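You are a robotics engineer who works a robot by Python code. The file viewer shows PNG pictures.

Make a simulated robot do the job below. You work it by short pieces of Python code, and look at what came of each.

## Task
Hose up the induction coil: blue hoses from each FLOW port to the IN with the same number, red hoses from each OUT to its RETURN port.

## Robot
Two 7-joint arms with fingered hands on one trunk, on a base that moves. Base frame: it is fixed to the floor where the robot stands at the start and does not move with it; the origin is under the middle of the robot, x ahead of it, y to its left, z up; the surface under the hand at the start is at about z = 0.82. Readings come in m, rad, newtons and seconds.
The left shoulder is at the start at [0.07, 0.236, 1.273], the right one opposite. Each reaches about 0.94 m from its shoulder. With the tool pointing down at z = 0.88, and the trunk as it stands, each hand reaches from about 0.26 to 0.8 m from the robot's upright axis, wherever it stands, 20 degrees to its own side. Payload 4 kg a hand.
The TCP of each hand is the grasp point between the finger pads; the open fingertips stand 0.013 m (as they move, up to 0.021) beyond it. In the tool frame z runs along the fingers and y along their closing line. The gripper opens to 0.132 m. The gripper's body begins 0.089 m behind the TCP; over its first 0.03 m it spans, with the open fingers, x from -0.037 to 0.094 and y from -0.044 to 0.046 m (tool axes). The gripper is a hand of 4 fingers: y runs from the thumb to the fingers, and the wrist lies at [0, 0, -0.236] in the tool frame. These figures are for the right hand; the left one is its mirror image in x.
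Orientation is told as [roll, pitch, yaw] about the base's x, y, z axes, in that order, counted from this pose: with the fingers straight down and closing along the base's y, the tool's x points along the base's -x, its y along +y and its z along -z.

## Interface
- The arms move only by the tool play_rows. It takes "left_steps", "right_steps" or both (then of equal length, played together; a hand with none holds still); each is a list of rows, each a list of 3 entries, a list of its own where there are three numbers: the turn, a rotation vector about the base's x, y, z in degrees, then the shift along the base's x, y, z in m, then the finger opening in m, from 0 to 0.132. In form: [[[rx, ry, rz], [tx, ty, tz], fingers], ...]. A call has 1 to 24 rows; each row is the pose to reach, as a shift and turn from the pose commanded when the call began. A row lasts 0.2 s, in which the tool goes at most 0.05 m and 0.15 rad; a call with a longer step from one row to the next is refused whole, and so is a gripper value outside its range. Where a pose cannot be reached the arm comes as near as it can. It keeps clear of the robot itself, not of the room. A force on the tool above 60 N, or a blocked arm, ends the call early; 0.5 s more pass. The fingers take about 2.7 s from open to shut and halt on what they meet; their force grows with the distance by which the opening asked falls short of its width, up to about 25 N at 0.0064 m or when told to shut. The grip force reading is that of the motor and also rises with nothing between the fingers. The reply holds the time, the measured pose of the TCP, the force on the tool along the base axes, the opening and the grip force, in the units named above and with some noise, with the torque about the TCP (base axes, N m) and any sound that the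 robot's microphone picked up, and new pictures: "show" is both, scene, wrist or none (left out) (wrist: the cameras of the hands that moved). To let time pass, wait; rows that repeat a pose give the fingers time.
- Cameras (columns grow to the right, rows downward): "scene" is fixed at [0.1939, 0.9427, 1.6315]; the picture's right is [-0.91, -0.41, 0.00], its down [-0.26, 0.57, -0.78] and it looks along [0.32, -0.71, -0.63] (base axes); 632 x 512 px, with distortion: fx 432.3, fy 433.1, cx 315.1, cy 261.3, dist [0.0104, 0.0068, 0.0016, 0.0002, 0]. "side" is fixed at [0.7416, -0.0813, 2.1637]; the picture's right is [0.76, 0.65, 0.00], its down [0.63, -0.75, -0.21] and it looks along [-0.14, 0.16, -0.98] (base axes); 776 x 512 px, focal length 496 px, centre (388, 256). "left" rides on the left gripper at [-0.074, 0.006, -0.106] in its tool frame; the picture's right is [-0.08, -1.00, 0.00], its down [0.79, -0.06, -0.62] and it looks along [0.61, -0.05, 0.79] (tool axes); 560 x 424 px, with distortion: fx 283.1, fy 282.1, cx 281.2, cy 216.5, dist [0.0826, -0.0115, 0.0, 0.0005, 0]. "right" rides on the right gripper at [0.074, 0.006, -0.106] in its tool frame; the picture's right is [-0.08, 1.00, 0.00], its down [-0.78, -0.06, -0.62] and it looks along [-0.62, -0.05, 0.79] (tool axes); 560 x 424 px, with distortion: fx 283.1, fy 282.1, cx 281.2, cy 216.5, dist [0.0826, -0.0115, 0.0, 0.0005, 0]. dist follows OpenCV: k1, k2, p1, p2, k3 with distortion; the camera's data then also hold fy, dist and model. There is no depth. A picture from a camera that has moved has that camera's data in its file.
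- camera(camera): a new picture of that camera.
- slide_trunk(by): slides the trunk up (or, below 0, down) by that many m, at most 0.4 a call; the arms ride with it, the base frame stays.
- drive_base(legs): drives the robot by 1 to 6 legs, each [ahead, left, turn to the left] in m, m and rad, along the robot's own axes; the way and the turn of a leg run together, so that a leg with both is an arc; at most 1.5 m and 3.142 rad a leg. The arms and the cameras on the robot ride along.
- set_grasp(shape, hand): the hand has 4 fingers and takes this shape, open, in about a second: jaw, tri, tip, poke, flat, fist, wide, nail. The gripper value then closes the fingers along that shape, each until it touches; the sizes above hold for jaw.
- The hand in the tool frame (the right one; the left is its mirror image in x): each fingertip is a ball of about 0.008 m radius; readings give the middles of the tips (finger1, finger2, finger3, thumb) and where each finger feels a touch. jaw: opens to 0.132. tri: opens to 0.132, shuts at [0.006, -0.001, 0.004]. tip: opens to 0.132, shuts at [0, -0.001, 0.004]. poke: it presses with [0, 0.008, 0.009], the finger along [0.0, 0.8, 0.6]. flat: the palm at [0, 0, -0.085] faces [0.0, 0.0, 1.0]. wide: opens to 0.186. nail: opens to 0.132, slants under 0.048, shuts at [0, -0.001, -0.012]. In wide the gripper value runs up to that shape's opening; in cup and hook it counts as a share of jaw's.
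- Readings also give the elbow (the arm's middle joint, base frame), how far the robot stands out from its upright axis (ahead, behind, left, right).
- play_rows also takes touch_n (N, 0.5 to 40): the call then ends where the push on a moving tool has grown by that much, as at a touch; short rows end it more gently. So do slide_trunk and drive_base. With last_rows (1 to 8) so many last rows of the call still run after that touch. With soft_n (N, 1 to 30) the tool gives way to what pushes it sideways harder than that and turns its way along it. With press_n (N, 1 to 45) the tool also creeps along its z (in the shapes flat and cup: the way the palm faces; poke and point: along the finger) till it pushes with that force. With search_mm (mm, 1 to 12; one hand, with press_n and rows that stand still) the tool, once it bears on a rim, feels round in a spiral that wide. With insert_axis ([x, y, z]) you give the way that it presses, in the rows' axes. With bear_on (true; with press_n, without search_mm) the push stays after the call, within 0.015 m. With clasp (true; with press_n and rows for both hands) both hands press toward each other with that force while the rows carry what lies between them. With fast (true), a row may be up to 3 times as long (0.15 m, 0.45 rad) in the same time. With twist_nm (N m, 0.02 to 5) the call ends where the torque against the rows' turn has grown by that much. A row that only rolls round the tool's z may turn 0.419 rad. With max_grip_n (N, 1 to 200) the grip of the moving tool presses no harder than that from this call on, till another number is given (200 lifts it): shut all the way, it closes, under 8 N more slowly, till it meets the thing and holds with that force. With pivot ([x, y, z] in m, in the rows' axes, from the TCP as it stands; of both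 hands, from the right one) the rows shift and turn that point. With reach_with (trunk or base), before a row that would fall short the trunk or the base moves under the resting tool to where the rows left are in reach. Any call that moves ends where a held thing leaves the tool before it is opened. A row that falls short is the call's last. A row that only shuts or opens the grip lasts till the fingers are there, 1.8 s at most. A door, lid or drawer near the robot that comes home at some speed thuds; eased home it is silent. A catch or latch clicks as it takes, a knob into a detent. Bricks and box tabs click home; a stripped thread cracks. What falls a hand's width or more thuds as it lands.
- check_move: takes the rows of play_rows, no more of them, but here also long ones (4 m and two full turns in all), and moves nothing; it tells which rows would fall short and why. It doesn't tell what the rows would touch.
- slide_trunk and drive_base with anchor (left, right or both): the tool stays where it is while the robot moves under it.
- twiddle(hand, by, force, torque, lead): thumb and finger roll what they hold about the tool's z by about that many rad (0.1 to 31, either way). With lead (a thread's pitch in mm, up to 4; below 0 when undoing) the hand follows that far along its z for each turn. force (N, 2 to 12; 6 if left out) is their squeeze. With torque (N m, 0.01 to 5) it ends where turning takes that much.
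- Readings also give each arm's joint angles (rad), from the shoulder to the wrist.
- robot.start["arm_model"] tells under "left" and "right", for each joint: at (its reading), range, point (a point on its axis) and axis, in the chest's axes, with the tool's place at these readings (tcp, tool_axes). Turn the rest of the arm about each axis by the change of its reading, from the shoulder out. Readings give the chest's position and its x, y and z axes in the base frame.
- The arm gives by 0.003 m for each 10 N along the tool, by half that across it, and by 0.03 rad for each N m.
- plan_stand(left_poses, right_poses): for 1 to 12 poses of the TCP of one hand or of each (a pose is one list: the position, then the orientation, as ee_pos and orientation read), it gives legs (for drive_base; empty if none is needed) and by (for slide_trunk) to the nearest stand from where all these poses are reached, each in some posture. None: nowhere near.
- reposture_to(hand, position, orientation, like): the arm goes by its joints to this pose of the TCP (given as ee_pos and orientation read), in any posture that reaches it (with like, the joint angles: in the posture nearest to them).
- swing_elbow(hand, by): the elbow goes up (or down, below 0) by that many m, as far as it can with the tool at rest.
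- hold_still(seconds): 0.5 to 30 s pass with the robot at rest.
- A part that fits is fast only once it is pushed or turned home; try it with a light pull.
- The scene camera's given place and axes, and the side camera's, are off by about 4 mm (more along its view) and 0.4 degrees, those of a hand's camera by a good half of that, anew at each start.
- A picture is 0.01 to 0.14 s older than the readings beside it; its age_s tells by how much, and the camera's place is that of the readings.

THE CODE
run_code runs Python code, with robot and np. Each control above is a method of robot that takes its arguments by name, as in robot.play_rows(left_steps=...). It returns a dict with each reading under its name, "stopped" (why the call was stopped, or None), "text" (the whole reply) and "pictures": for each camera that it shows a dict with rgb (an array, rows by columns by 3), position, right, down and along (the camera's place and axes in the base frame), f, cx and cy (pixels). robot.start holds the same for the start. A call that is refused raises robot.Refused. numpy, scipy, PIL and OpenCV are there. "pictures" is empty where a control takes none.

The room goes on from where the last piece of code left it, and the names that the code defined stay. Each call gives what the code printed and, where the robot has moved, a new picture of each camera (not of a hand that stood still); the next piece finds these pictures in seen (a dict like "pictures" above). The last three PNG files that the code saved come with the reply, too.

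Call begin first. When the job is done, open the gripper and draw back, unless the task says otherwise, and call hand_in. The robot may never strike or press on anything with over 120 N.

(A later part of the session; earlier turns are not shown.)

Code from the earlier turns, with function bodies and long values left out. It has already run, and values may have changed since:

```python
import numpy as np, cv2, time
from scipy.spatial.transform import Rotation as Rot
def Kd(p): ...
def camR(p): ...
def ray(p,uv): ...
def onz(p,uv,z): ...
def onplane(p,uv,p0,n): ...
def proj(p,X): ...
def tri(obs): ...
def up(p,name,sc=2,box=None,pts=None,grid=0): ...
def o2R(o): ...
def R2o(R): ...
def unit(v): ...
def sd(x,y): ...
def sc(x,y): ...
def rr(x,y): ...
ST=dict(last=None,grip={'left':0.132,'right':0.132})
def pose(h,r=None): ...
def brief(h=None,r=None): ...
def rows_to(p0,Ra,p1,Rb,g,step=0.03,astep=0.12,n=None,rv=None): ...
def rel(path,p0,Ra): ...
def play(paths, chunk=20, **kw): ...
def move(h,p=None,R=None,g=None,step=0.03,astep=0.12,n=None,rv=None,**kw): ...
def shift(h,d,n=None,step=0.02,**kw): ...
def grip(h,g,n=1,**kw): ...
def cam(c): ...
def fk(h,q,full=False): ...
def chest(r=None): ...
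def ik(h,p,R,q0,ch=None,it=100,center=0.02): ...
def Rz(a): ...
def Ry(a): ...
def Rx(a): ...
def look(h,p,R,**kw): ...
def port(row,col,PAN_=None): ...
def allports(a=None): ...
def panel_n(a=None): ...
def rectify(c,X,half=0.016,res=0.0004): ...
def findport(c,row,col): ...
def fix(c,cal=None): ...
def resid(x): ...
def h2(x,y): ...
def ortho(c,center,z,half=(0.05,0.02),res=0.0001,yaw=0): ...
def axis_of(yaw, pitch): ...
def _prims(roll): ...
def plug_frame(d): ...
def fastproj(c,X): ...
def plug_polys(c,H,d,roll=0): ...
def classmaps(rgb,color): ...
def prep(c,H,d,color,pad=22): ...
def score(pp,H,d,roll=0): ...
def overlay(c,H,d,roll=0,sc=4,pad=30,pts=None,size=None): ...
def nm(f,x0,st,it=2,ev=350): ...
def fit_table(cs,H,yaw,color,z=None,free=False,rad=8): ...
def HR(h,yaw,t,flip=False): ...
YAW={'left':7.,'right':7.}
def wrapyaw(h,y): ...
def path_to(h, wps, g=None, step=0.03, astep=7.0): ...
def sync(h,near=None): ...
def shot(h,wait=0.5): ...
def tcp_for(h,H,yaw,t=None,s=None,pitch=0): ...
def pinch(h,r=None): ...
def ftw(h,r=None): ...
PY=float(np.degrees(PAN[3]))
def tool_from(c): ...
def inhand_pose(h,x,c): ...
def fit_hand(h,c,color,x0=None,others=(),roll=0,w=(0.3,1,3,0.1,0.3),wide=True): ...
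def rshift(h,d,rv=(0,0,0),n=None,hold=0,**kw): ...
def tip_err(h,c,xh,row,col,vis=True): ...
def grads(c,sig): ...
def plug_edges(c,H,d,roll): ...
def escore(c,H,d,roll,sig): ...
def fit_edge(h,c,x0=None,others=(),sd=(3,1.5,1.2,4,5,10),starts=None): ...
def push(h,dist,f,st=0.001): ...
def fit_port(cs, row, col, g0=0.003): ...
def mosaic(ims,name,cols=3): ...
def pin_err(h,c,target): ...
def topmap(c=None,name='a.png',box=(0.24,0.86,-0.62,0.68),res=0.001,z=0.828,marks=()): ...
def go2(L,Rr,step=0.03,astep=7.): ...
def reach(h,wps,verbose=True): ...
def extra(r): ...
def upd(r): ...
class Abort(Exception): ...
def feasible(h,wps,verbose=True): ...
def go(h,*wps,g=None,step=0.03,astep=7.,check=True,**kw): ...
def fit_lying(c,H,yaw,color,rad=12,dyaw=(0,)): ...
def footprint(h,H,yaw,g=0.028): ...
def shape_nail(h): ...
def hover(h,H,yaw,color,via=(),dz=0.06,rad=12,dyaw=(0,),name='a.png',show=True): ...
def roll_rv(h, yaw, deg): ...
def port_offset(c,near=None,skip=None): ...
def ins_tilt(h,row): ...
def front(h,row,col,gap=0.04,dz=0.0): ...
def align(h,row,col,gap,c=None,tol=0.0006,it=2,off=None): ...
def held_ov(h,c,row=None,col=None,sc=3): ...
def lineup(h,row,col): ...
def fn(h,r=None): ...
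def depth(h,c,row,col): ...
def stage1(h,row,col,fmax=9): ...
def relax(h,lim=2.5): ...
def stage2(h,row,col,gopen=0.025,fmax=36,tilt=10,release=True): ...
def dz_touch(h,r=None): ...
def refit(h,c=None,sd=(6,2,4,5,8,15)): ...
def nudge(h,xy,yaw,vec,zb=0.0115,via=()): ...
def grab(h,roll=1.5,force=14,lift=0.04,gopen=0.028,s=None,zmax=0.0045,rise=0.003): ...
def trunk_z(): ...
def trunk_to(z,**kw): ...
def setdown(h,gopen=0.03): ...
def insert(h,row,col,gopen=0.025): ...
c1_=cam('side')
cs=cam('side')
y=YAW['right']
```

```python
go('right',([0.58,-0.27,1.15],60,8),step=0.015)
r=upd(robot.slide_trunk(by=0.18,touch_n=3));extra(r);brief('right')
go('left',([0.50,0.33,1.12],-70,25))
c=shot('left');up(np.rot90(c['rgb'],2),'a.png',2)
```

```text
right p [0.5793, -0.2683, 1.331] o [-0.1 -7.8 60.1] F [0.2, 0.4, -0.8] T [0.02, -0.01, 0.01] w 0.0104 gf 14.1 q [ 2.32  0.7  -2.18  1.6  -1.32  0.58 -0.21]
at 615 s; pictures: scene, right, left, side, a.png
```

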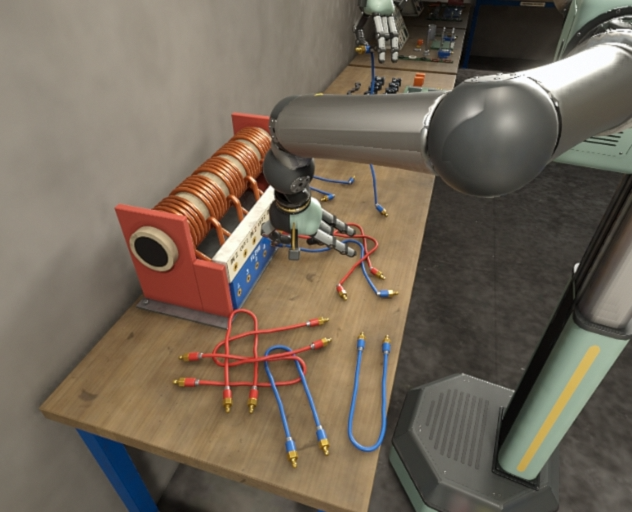

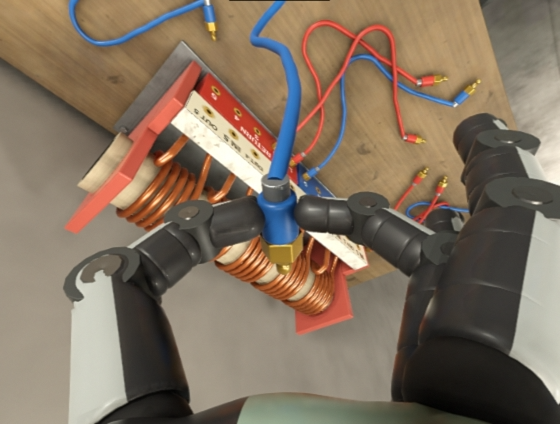

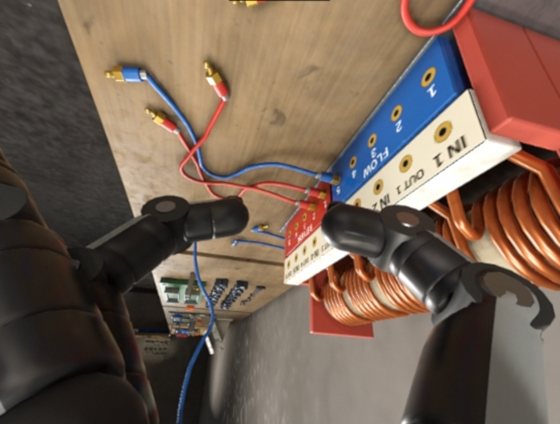

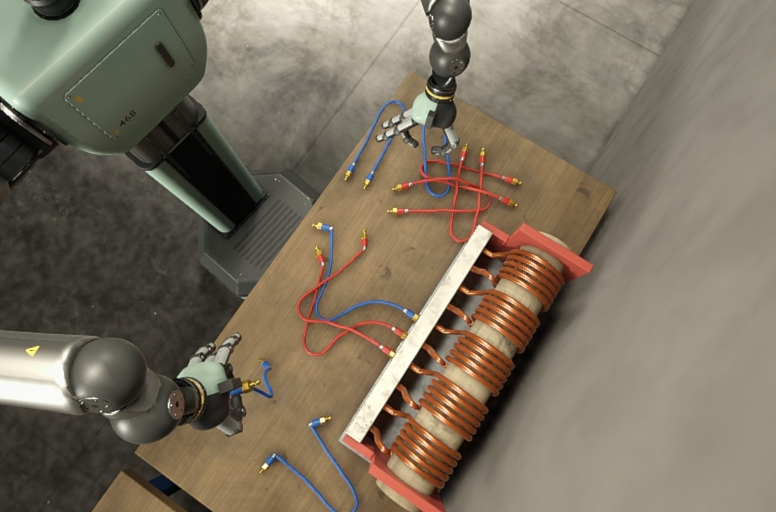

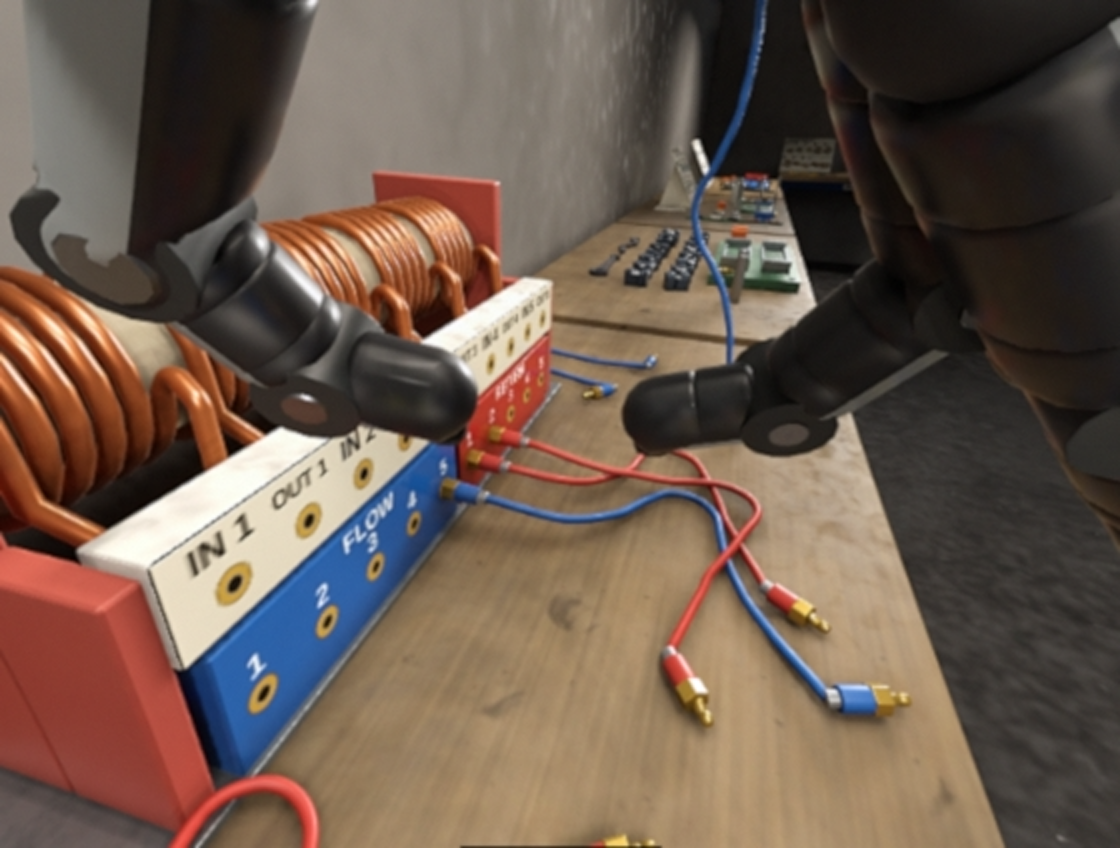

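```python
go('left',([0.52,0.36,1.26],-40,15))
go('right',([0.60,-0.16,1.28],50,5),([0.61,-0.06,1.21],30,3),step=0.02)
trunk_to(-0.04)
def drive(ahead,left,turn=0):
    r=upd(robot.drive_base(legs=[[ahead,left,turn]]));extra(r);print('base',r['robot x, y, heading'],r['chest position'])
    for h in('left','right'):sync(h)
drive(0,0.13);brief()
go('right',([0.63,0.09,0.93],PY,3),front('right',0,3,0.03,0.03),step=0.02)
c=shot('right');print(port_offset(c,port(0,3)));refit('right',c);up(c,'a.png',2,pts=np.clip(proj(c,allports()),-999,999))
```

```text
base [-0.0004, 0.1339, 0.001] [0.0047, 0.1321, 1.2332]
left p [0.5191, 0.4941, 1.0354] o [  0.2  15.3 140. ] F [0.2, 0.4, -0.8] T [-0.03, -0.01, 0.01] w 0.0292 gf 0.1 q [ 2.21  1.19 -2.04  1.91 -1.35  0.26  0.03]
right p [0.6104, 0.0709, 0.9816] o [ 0.  -3.  30.4] F [-0.5, -0.1, -0.4] T [-0.03, -0.01, -0.02] w 0.0101 gf 13.8 q [ 1.96  0.2  -2.02  1.38 -1.23  0.41  0.65]
(array([-0.    ,  0.0002,  0.0003]), 1)
 xh [28.1 -1.1 -6.  -1.3  1.8  5.1] e 83 dz -6.0 w 0.0101
at 628 s; pictures: scene, right, left, side, a.png
```

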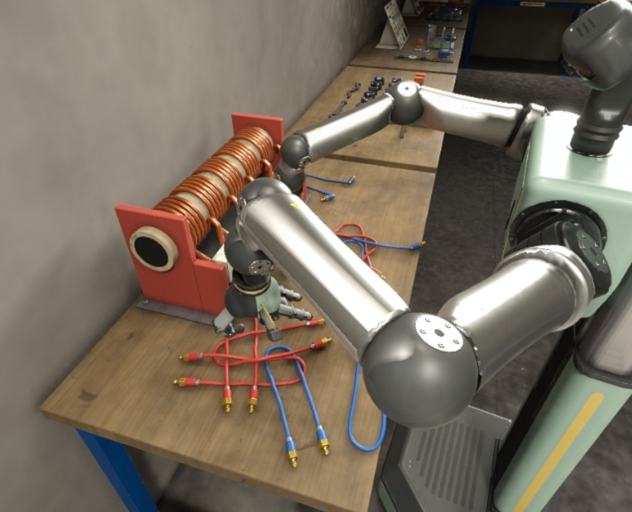

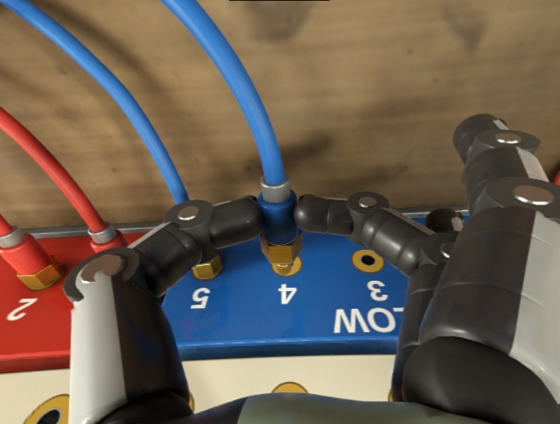

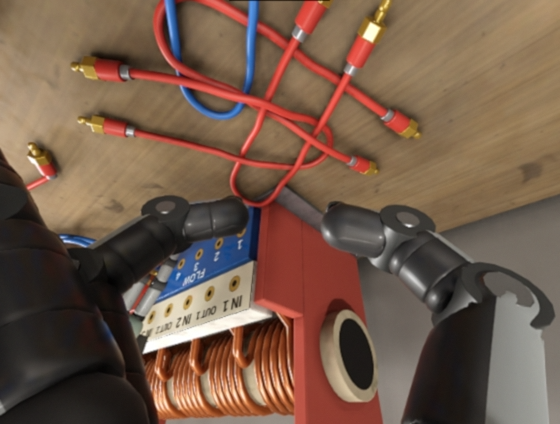

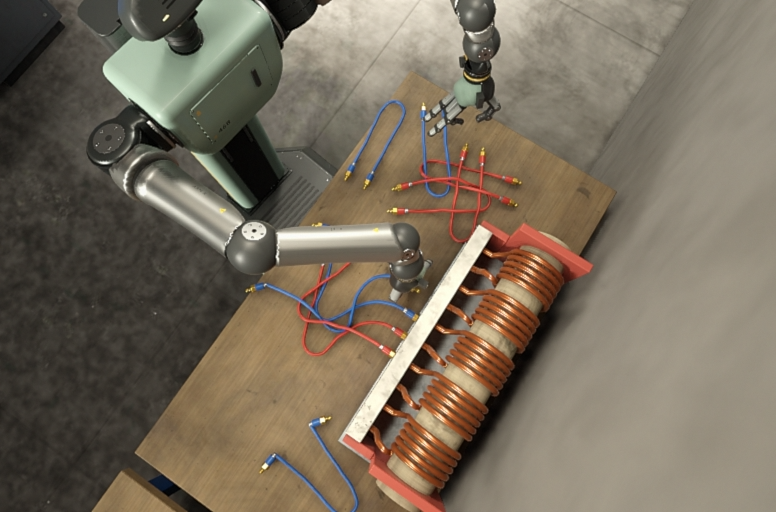

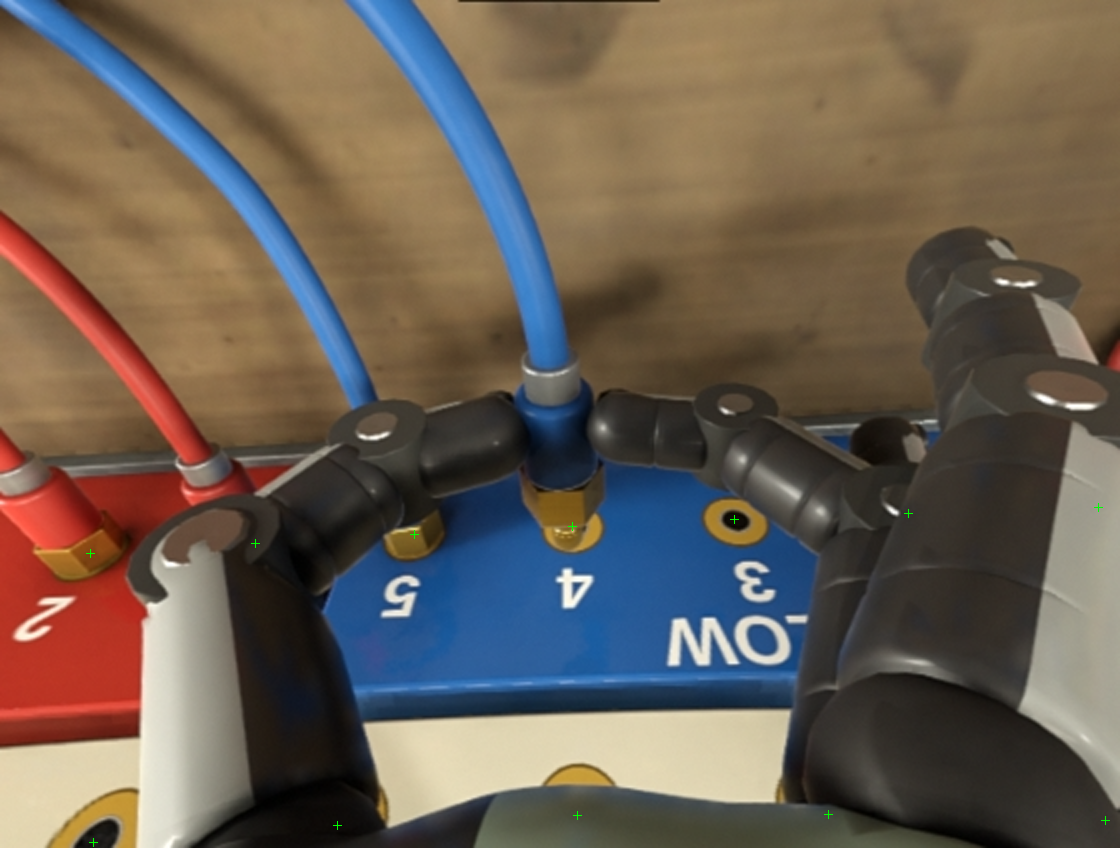

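```python
insert('right',0,3,gopen=0.023)
```

```text
xh [28.1 -0.9 -6.2  0.1  0.3  0.1] e 92 dz -6.1 w 0.0101
 aligned 0.016 [ 0.2 -0.7 -0.1] ang 0.7 off [-0.1  0.6 -0.6] 1
 xh [28.1 -0.9 -6.1 -0.2  1.3  1.5] e 105 dz -6.1 w 0.0101
 aligned 0.004 [ 0.2 -0.9 -0.3] ang 0.5 off [-0.   0.2 -0.1] 1
 stage1 [(3.7, -0.3), (4.6, 1.6), (7.0, 5.4), (8.5, 6.5), (10.9, 6.0)] [10.9 -1.  -1.5] [-5.5, -3.9, 1.1]
 released: gap,yaw,pitch [ 7.  -0.5  3.5]
  > heard: snap
 stage2 [(56.1, 0.4), (54.0, 11.4), (53.6, 20.1), (53.3, 24.9), (48.8, 24.4), 28.0] [None, None, None, [-0.0048, -0.0058, -0.0024]]
 after: snap True gap,yaw,pitch [-0.2 -0.2  1. ]
at 658 s; pictures: scene, right, side, a.png, b.png
```

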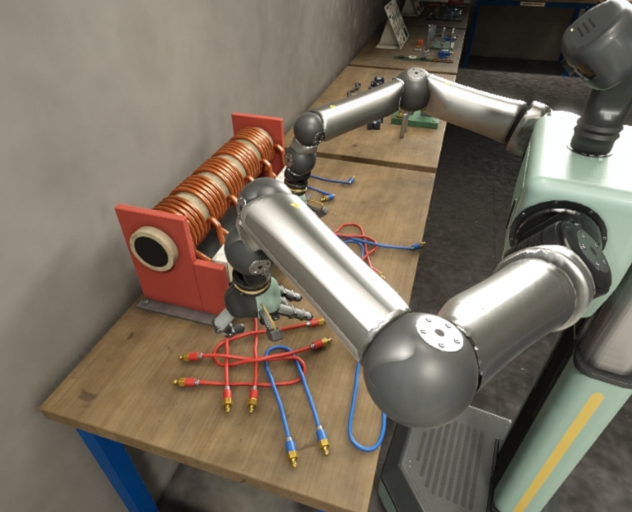

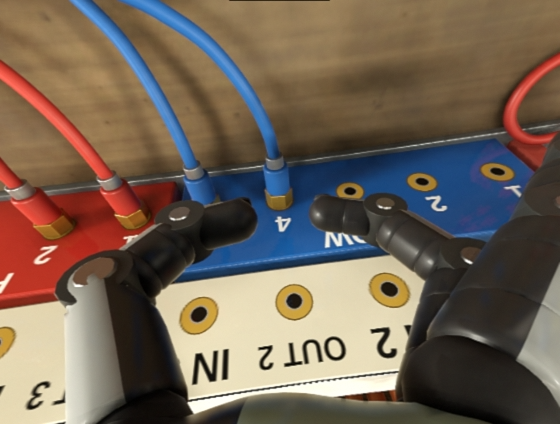

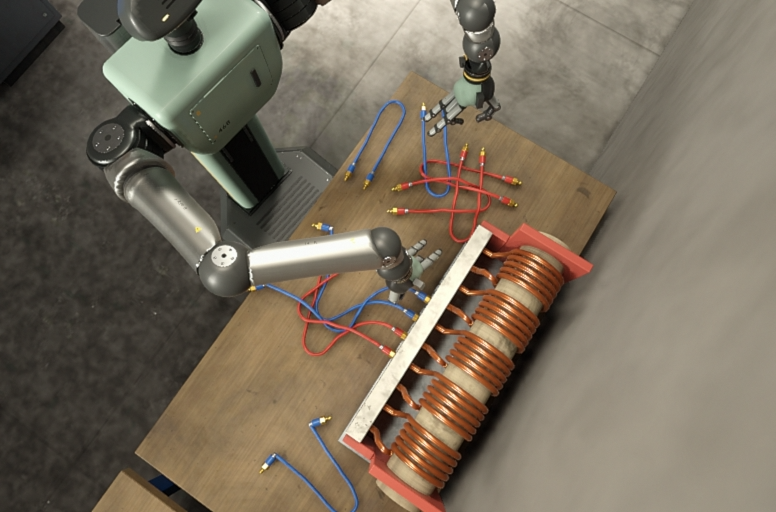

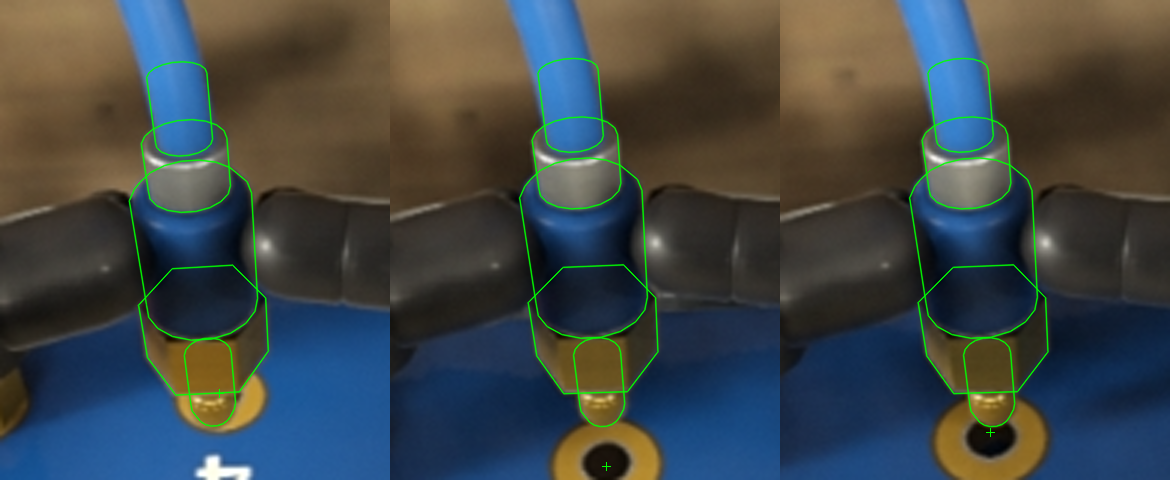

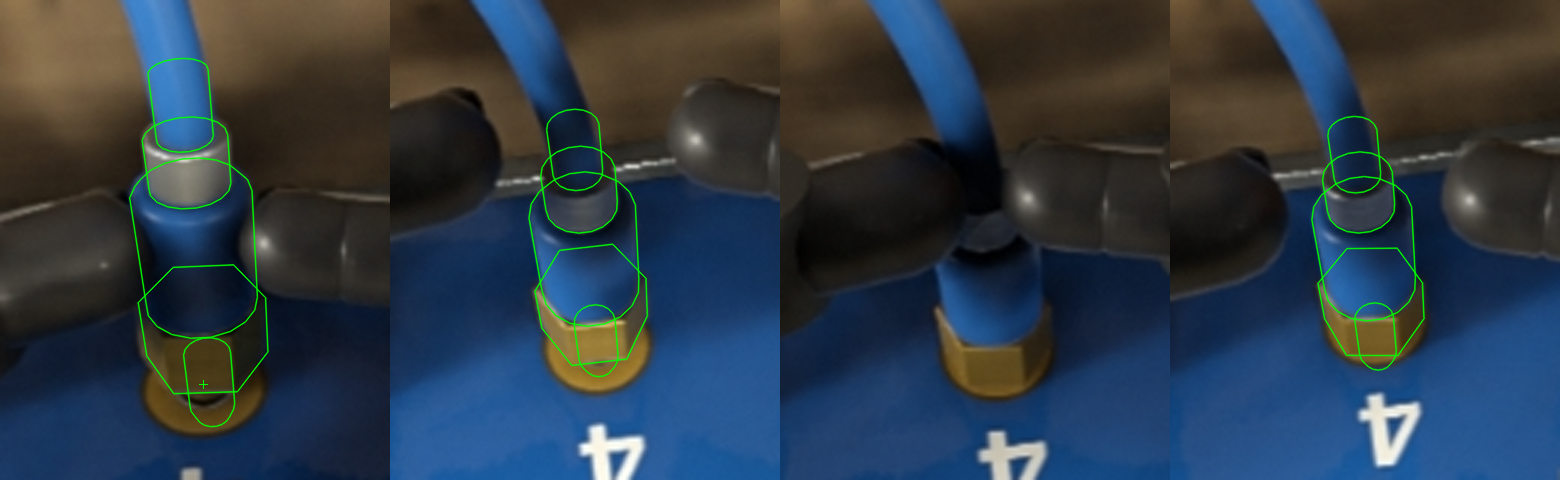

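```python
sync('right');go('right',([0.60,0.12,0.98],PY+20,3));trunk_to(0.0)
go('left',([0.48,0.60,1.08],-40,15))
f=hover('right',[0.48,0.246],220,'red')
```

```text
SHORT right ['row 13, 14, 15, 16 (row 13: joint 5, 7 at its end (1 is at the shoulder); short by 0.002 m and 0.803 rad; the last pose is in reach with the trunk moved by -0.05 m; with reach_with the robot looks for a place from which the rows are in reach)']
Traceback (most recent call last):
  File "code63", line 4, in <module>
    f=hover('right',[0.48,0.246],220,'red')
Abort: path
at 662 s; pictures: scene, right, left, side
```

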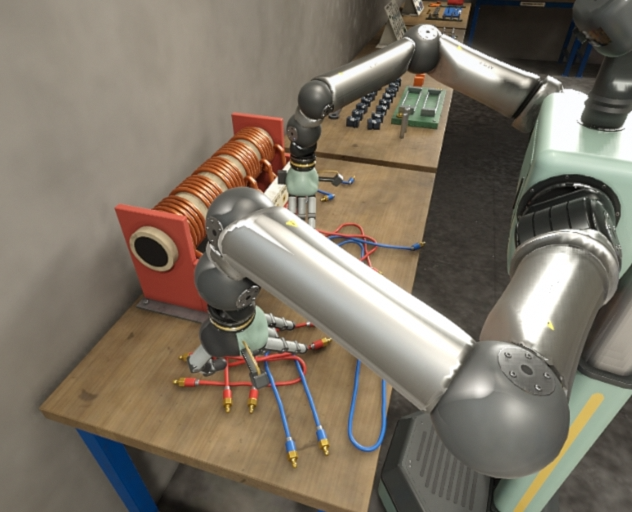

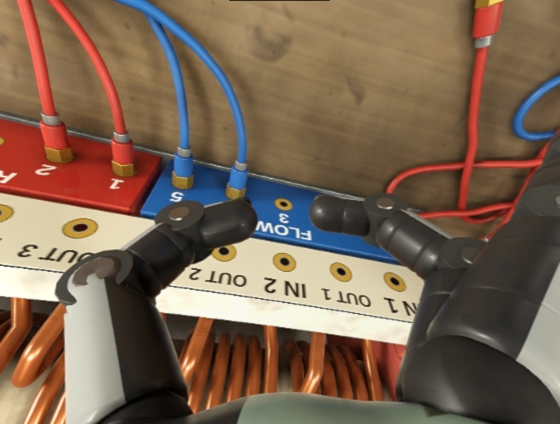

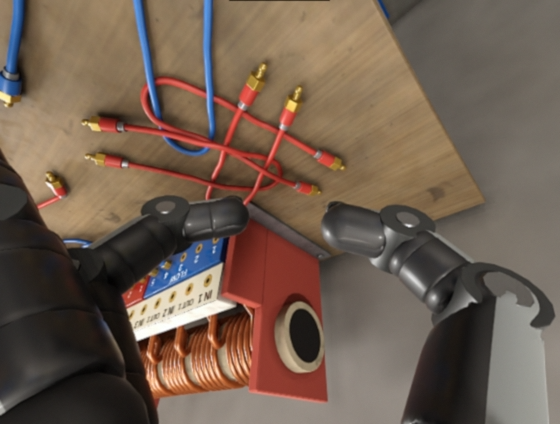

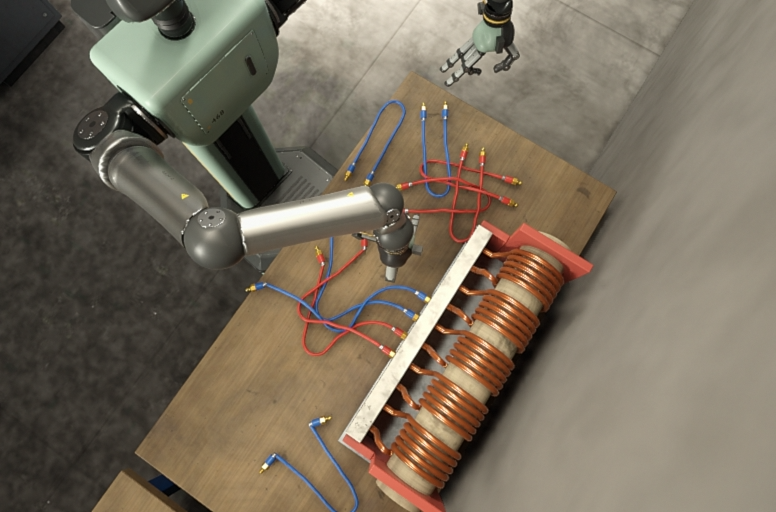

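```python
lib16=r'''
def rel(path,p0,Ra):
    out=[];prev=np.zeros(3)
    for p,R,g in path:
        v=Rot.from_matrix(R@Ra.T).as_rotvec();a=np.linalg.norm(v)
        if a>1e-6:
            w=v*(1-2*np.pi/a)
            if np.linalg.norm(w-prev)<np.linalg.norm(v-prev): v=w
        prev=v;out.append([np.degrees(v).tolist(),(np.array(p)-p0).tolist(),float(g)])
    return out
'''
open('lib16.py','w').write(lib16); exec(lib16)
go('right',([0.54,0.20,0.98],120,3))
f=hover('right',[0.48,0.246],220,'red')
```

```text
hover [0.48   0.2474 0.829 ] yaw 220.2 pitch 1.5 roll 1.4 v 1429 e 66
at 670 s; pictures: scene, right, side, a.png
```

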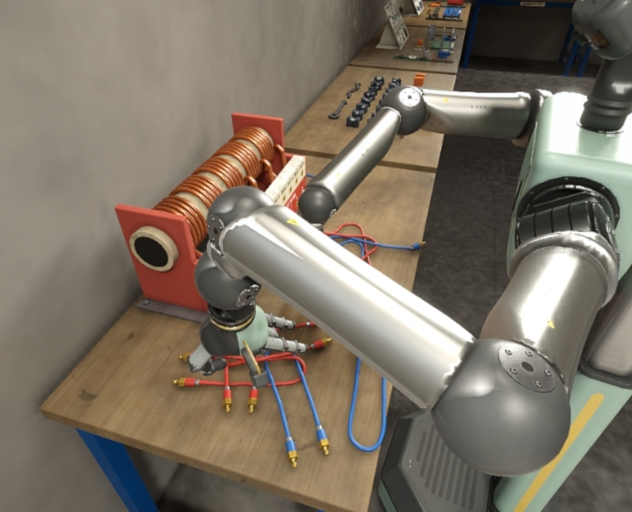

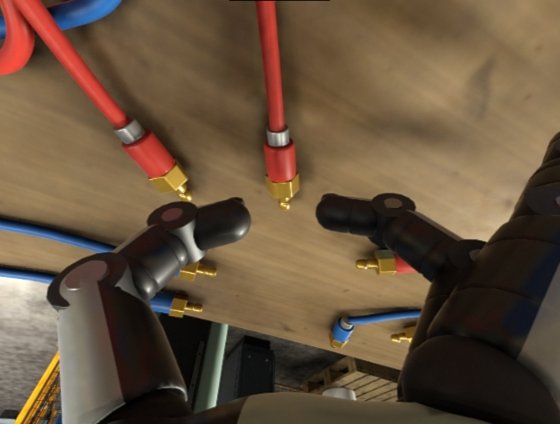

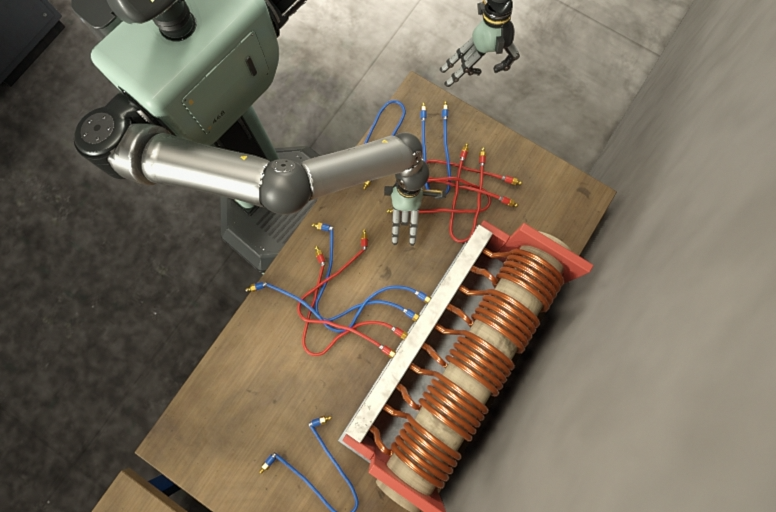

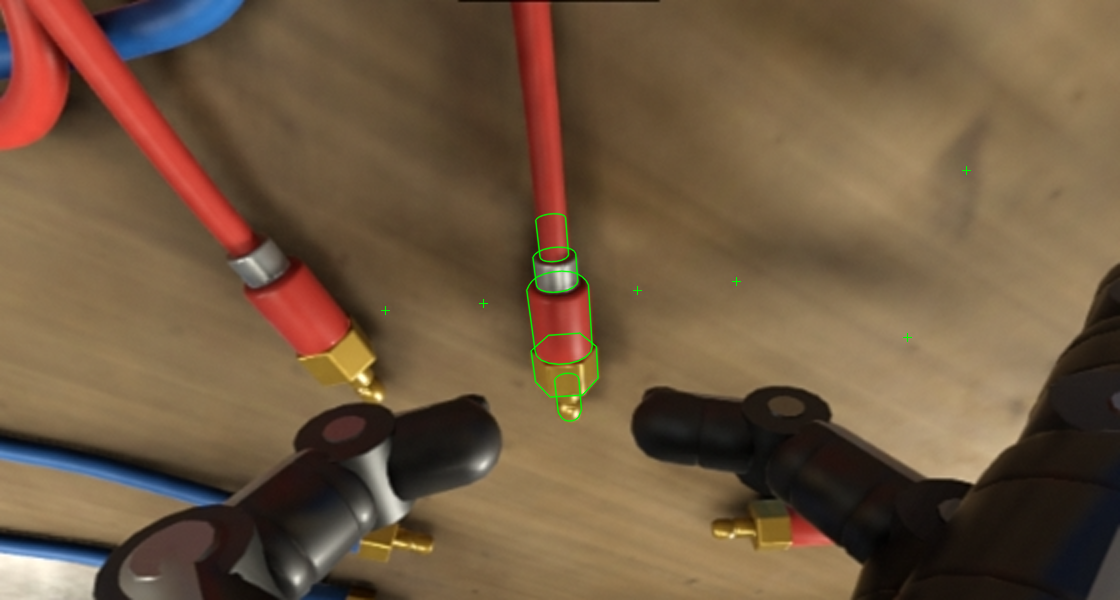

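```python
xh=grab('right');y=YAW['right']
go('right',([0.48,0.18,0.90],y,3),([0.48,0.11,0.95],y,3),step=0.01)
go('left',([0.50,0.50,1.0],-30,0))
c=shot('left');topmap(c,'a.png',box=(0.30,0.78,0.1,0.64),res=0.0006)
```

```text
down: ball height -0.8 mm [0.6, -0.2, 3.1] [None, None, None, [0.0024, -0.0224, -0.0029]]
 open: xh [31.8  0.  -4.4 -0.3 -2.6  2.5] e 91 True
 shut 0.0148 [0.8, 0.0, 2.1] ([-0.0001, 0.0086, -0.0094], [-0.0007, -0.0109, -0.009])
 xh [30.1 -0.2 -6.4 -0.5 -0.7 -2.9] e 74 dz -6.3 w 0.011
at 690 s; pictures: scene, right, left, side, b.png, a.png
```

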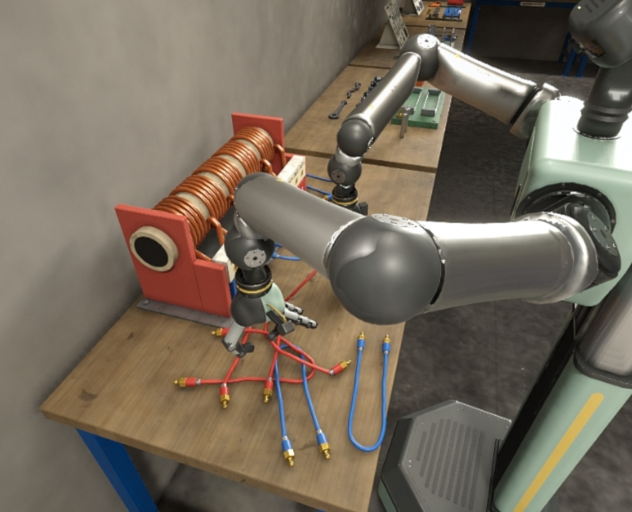

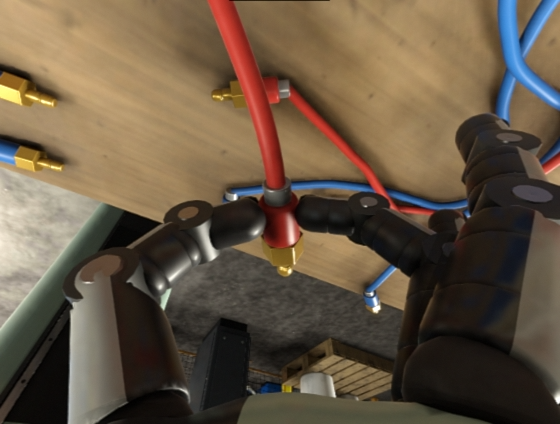

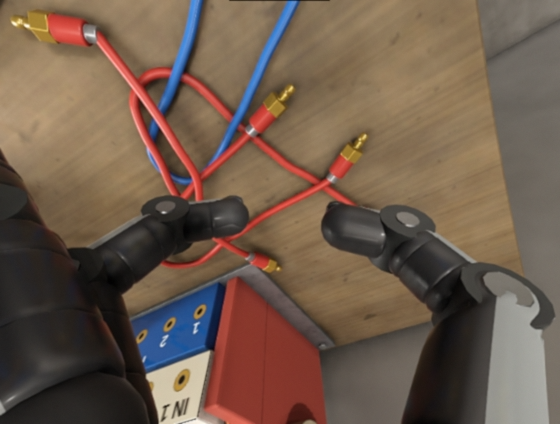

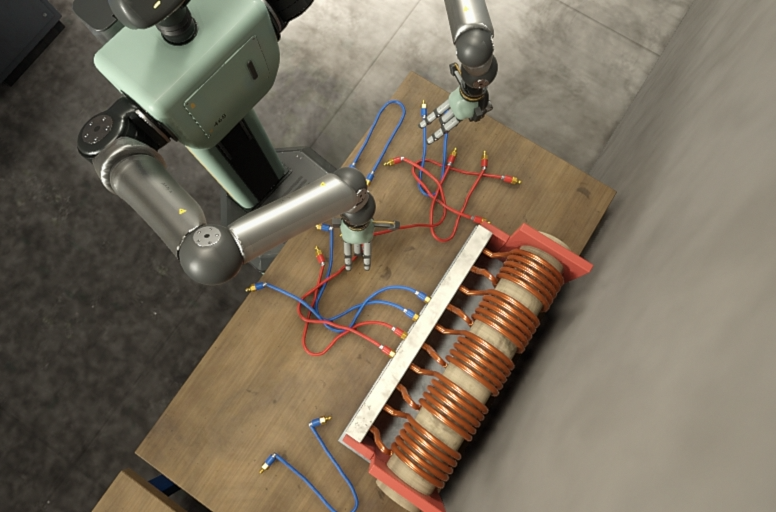

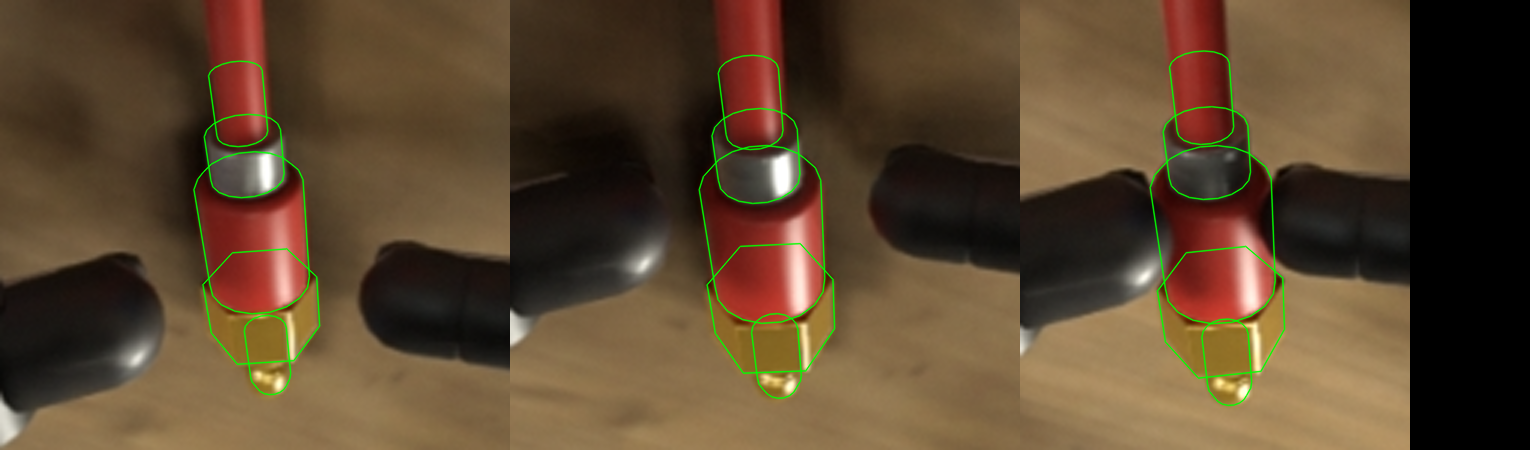

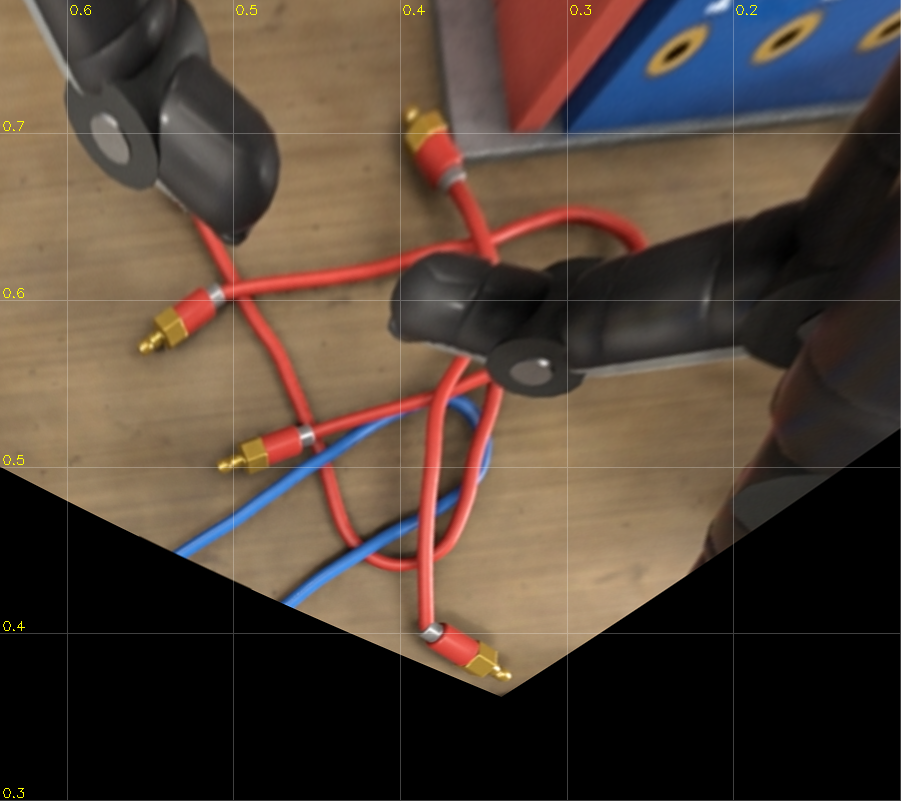

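```python
upd(robot.set_grasp(shape='jaw',hand='left'));ST['grip']['left']=0.132
go('left',([0.53,0.36,0.98],-20,-5))
c=shot('left');topmap(c,'a.png',box=(0.42,0.72,0.15,0.55),res=0.0004)
```

```text
at 693 s; pictures: scene, left, side, a.png
```

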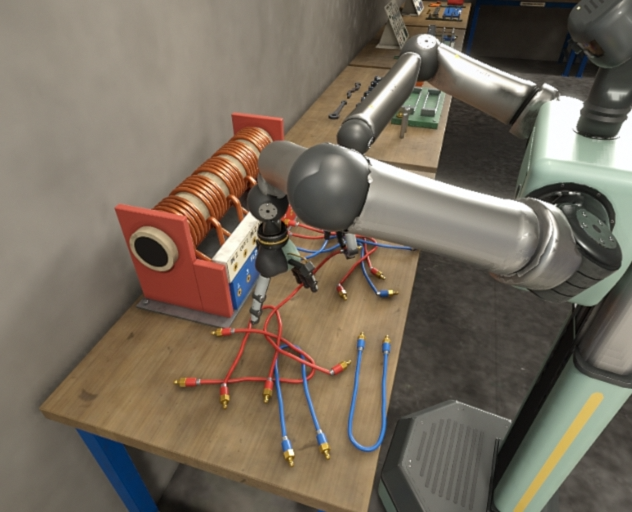

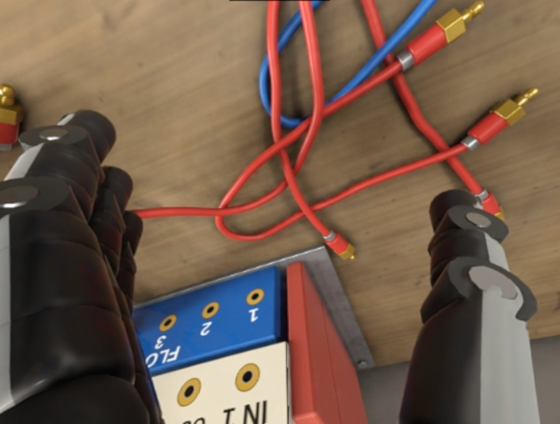

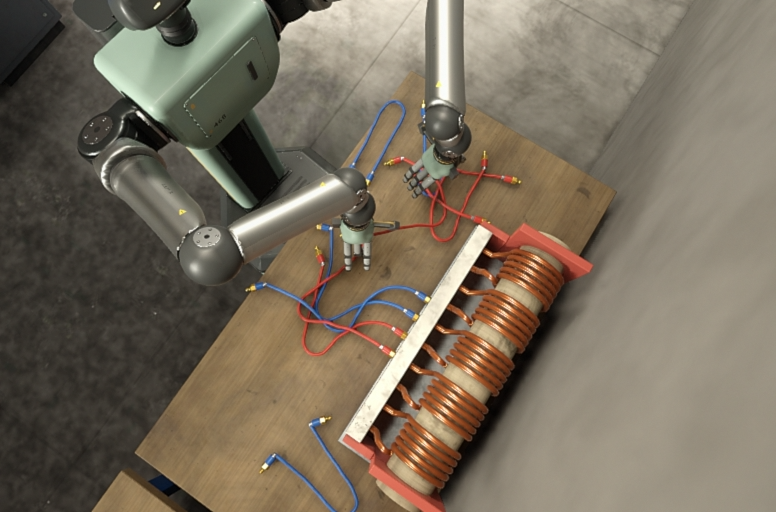

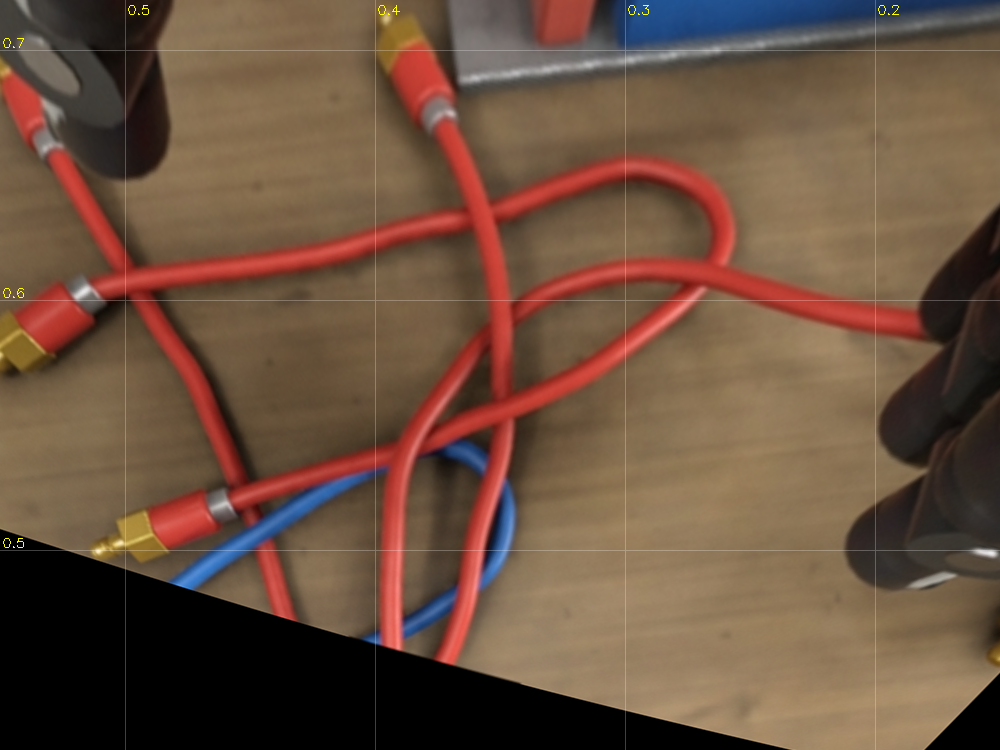

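```python
go('left',([0.50,0.62,1.0],-80,25))
go('right',([0.58,0.19,1.10],150,5),step=0.015);refit('right')
ims=[up(np.rot90(shot('left')['rgb'],2),None,2,(120,100,440,400))]
go('right',([0.58,0.20,1.17],100,5),step=0.012)
ims.append(up(np.rot90(shot('left')['rgb'],2),None,2,(120,100,440,400)))
r=upd(robot.slide_trunk(by=0.09));go('left',([0.50,0.62,1.0],-80,25))
ims.append(up(np.rot90(shot('left')['rgb'],2),None,2,(120,100,440,400)));mosaic(ims,'a.png');brief('right')
```

```text
xh [30.3 -0.4 -6.2  0.1  2.  -2.9] e 118 dz -6.2 w 0.0107
right p [0.5801, 0.1988, 1.2596] o [  0.2  -5.  100.1] F [-1.2, 0.2, -1.6] T [0.05, 0.01, -0.01] w 0.0106 gf 13.8 q [ 2.26 -0.16 -2.12  1.06 -1.25  0.96 -0.54]
at 707 s; pictures: scene, right, left, side, a.png
```

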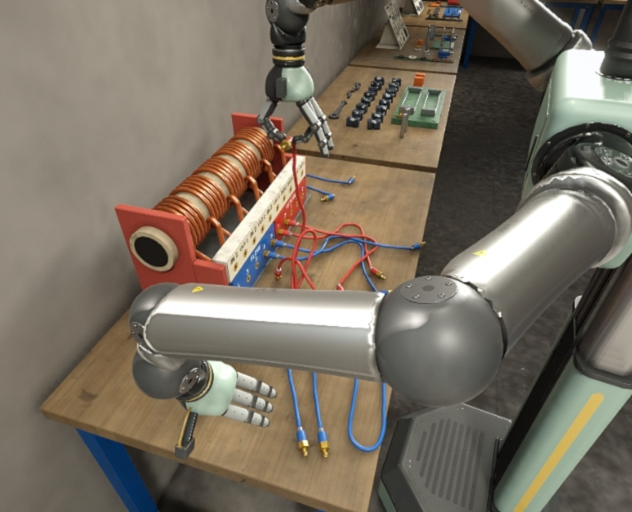

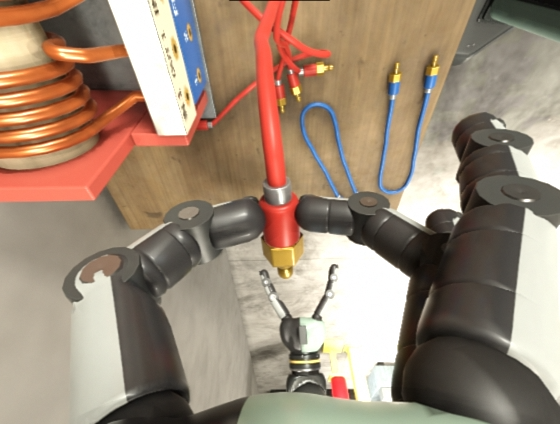

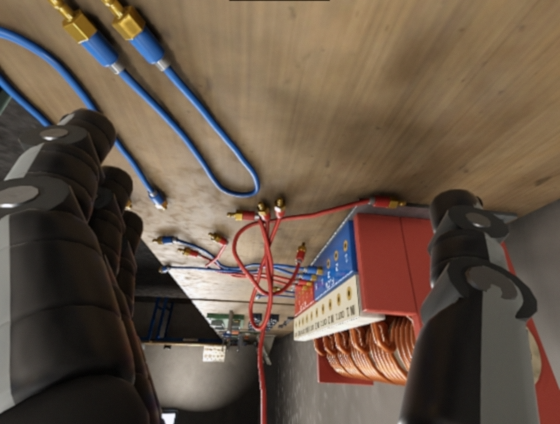

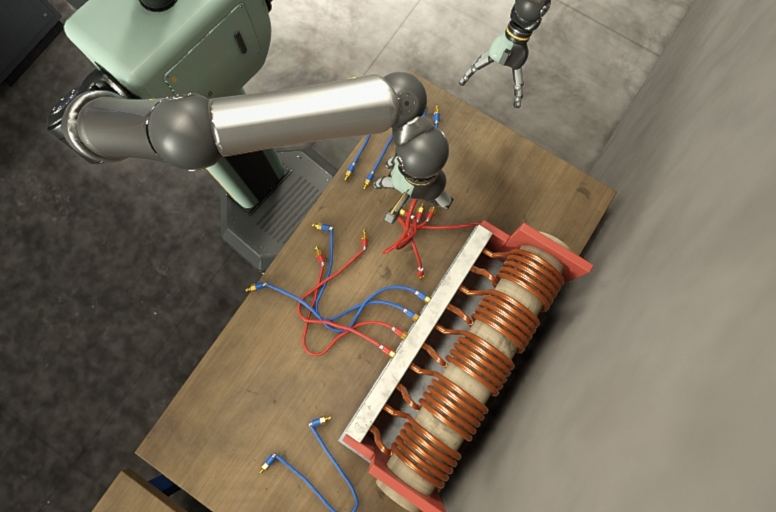

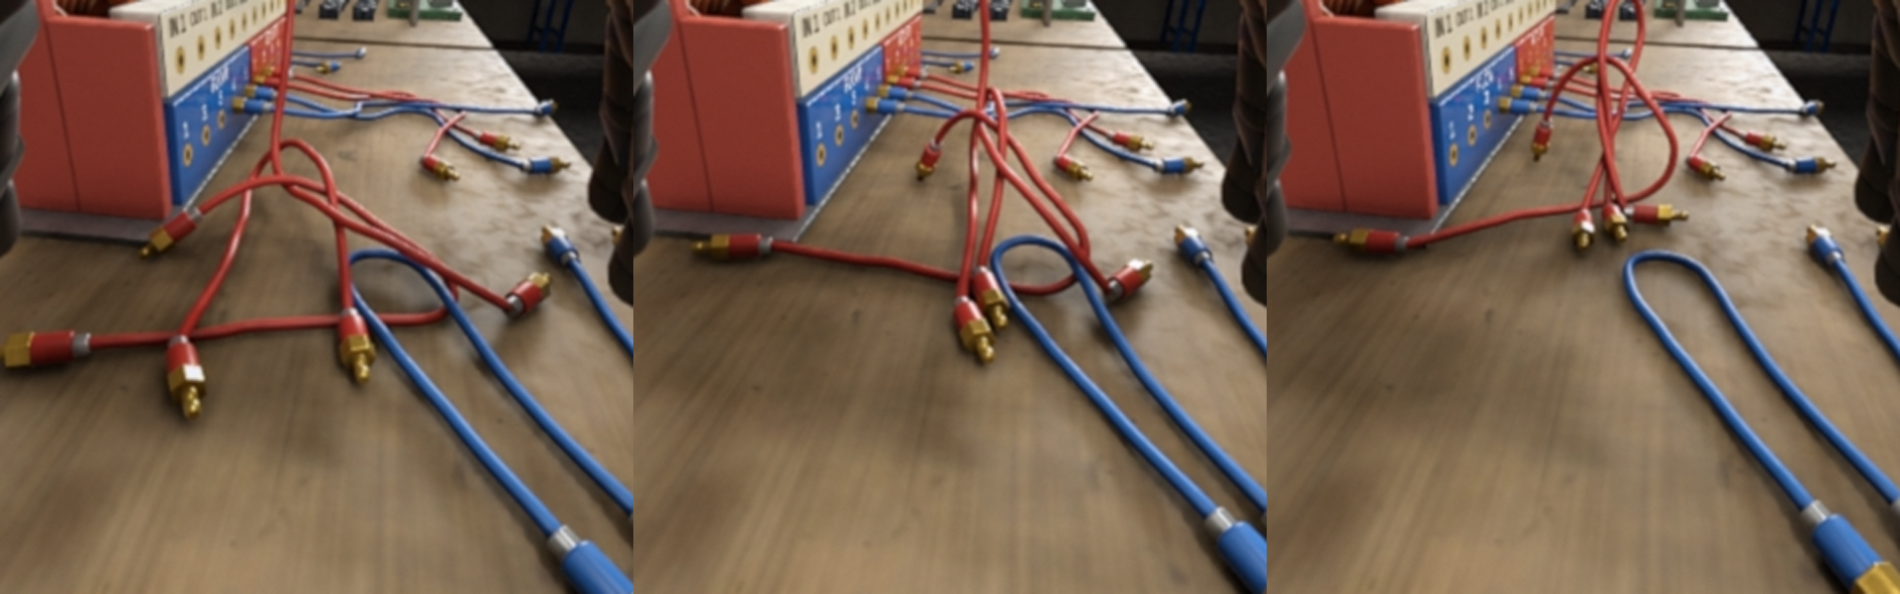

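```python
go('left',([0.50,0.46,0.99],-80,35))
ca=shot('left')
go('left',([0.40,0.42,0.99],-55,35))
cb=shot('left')
mosaic([up(np.rot90(k['rgb'],2),None,3,(140,60,440,380)) for k in (ca,cb)],'a.png')
```

```text
at 712 s; pictures: scene, left, side, a.png
```

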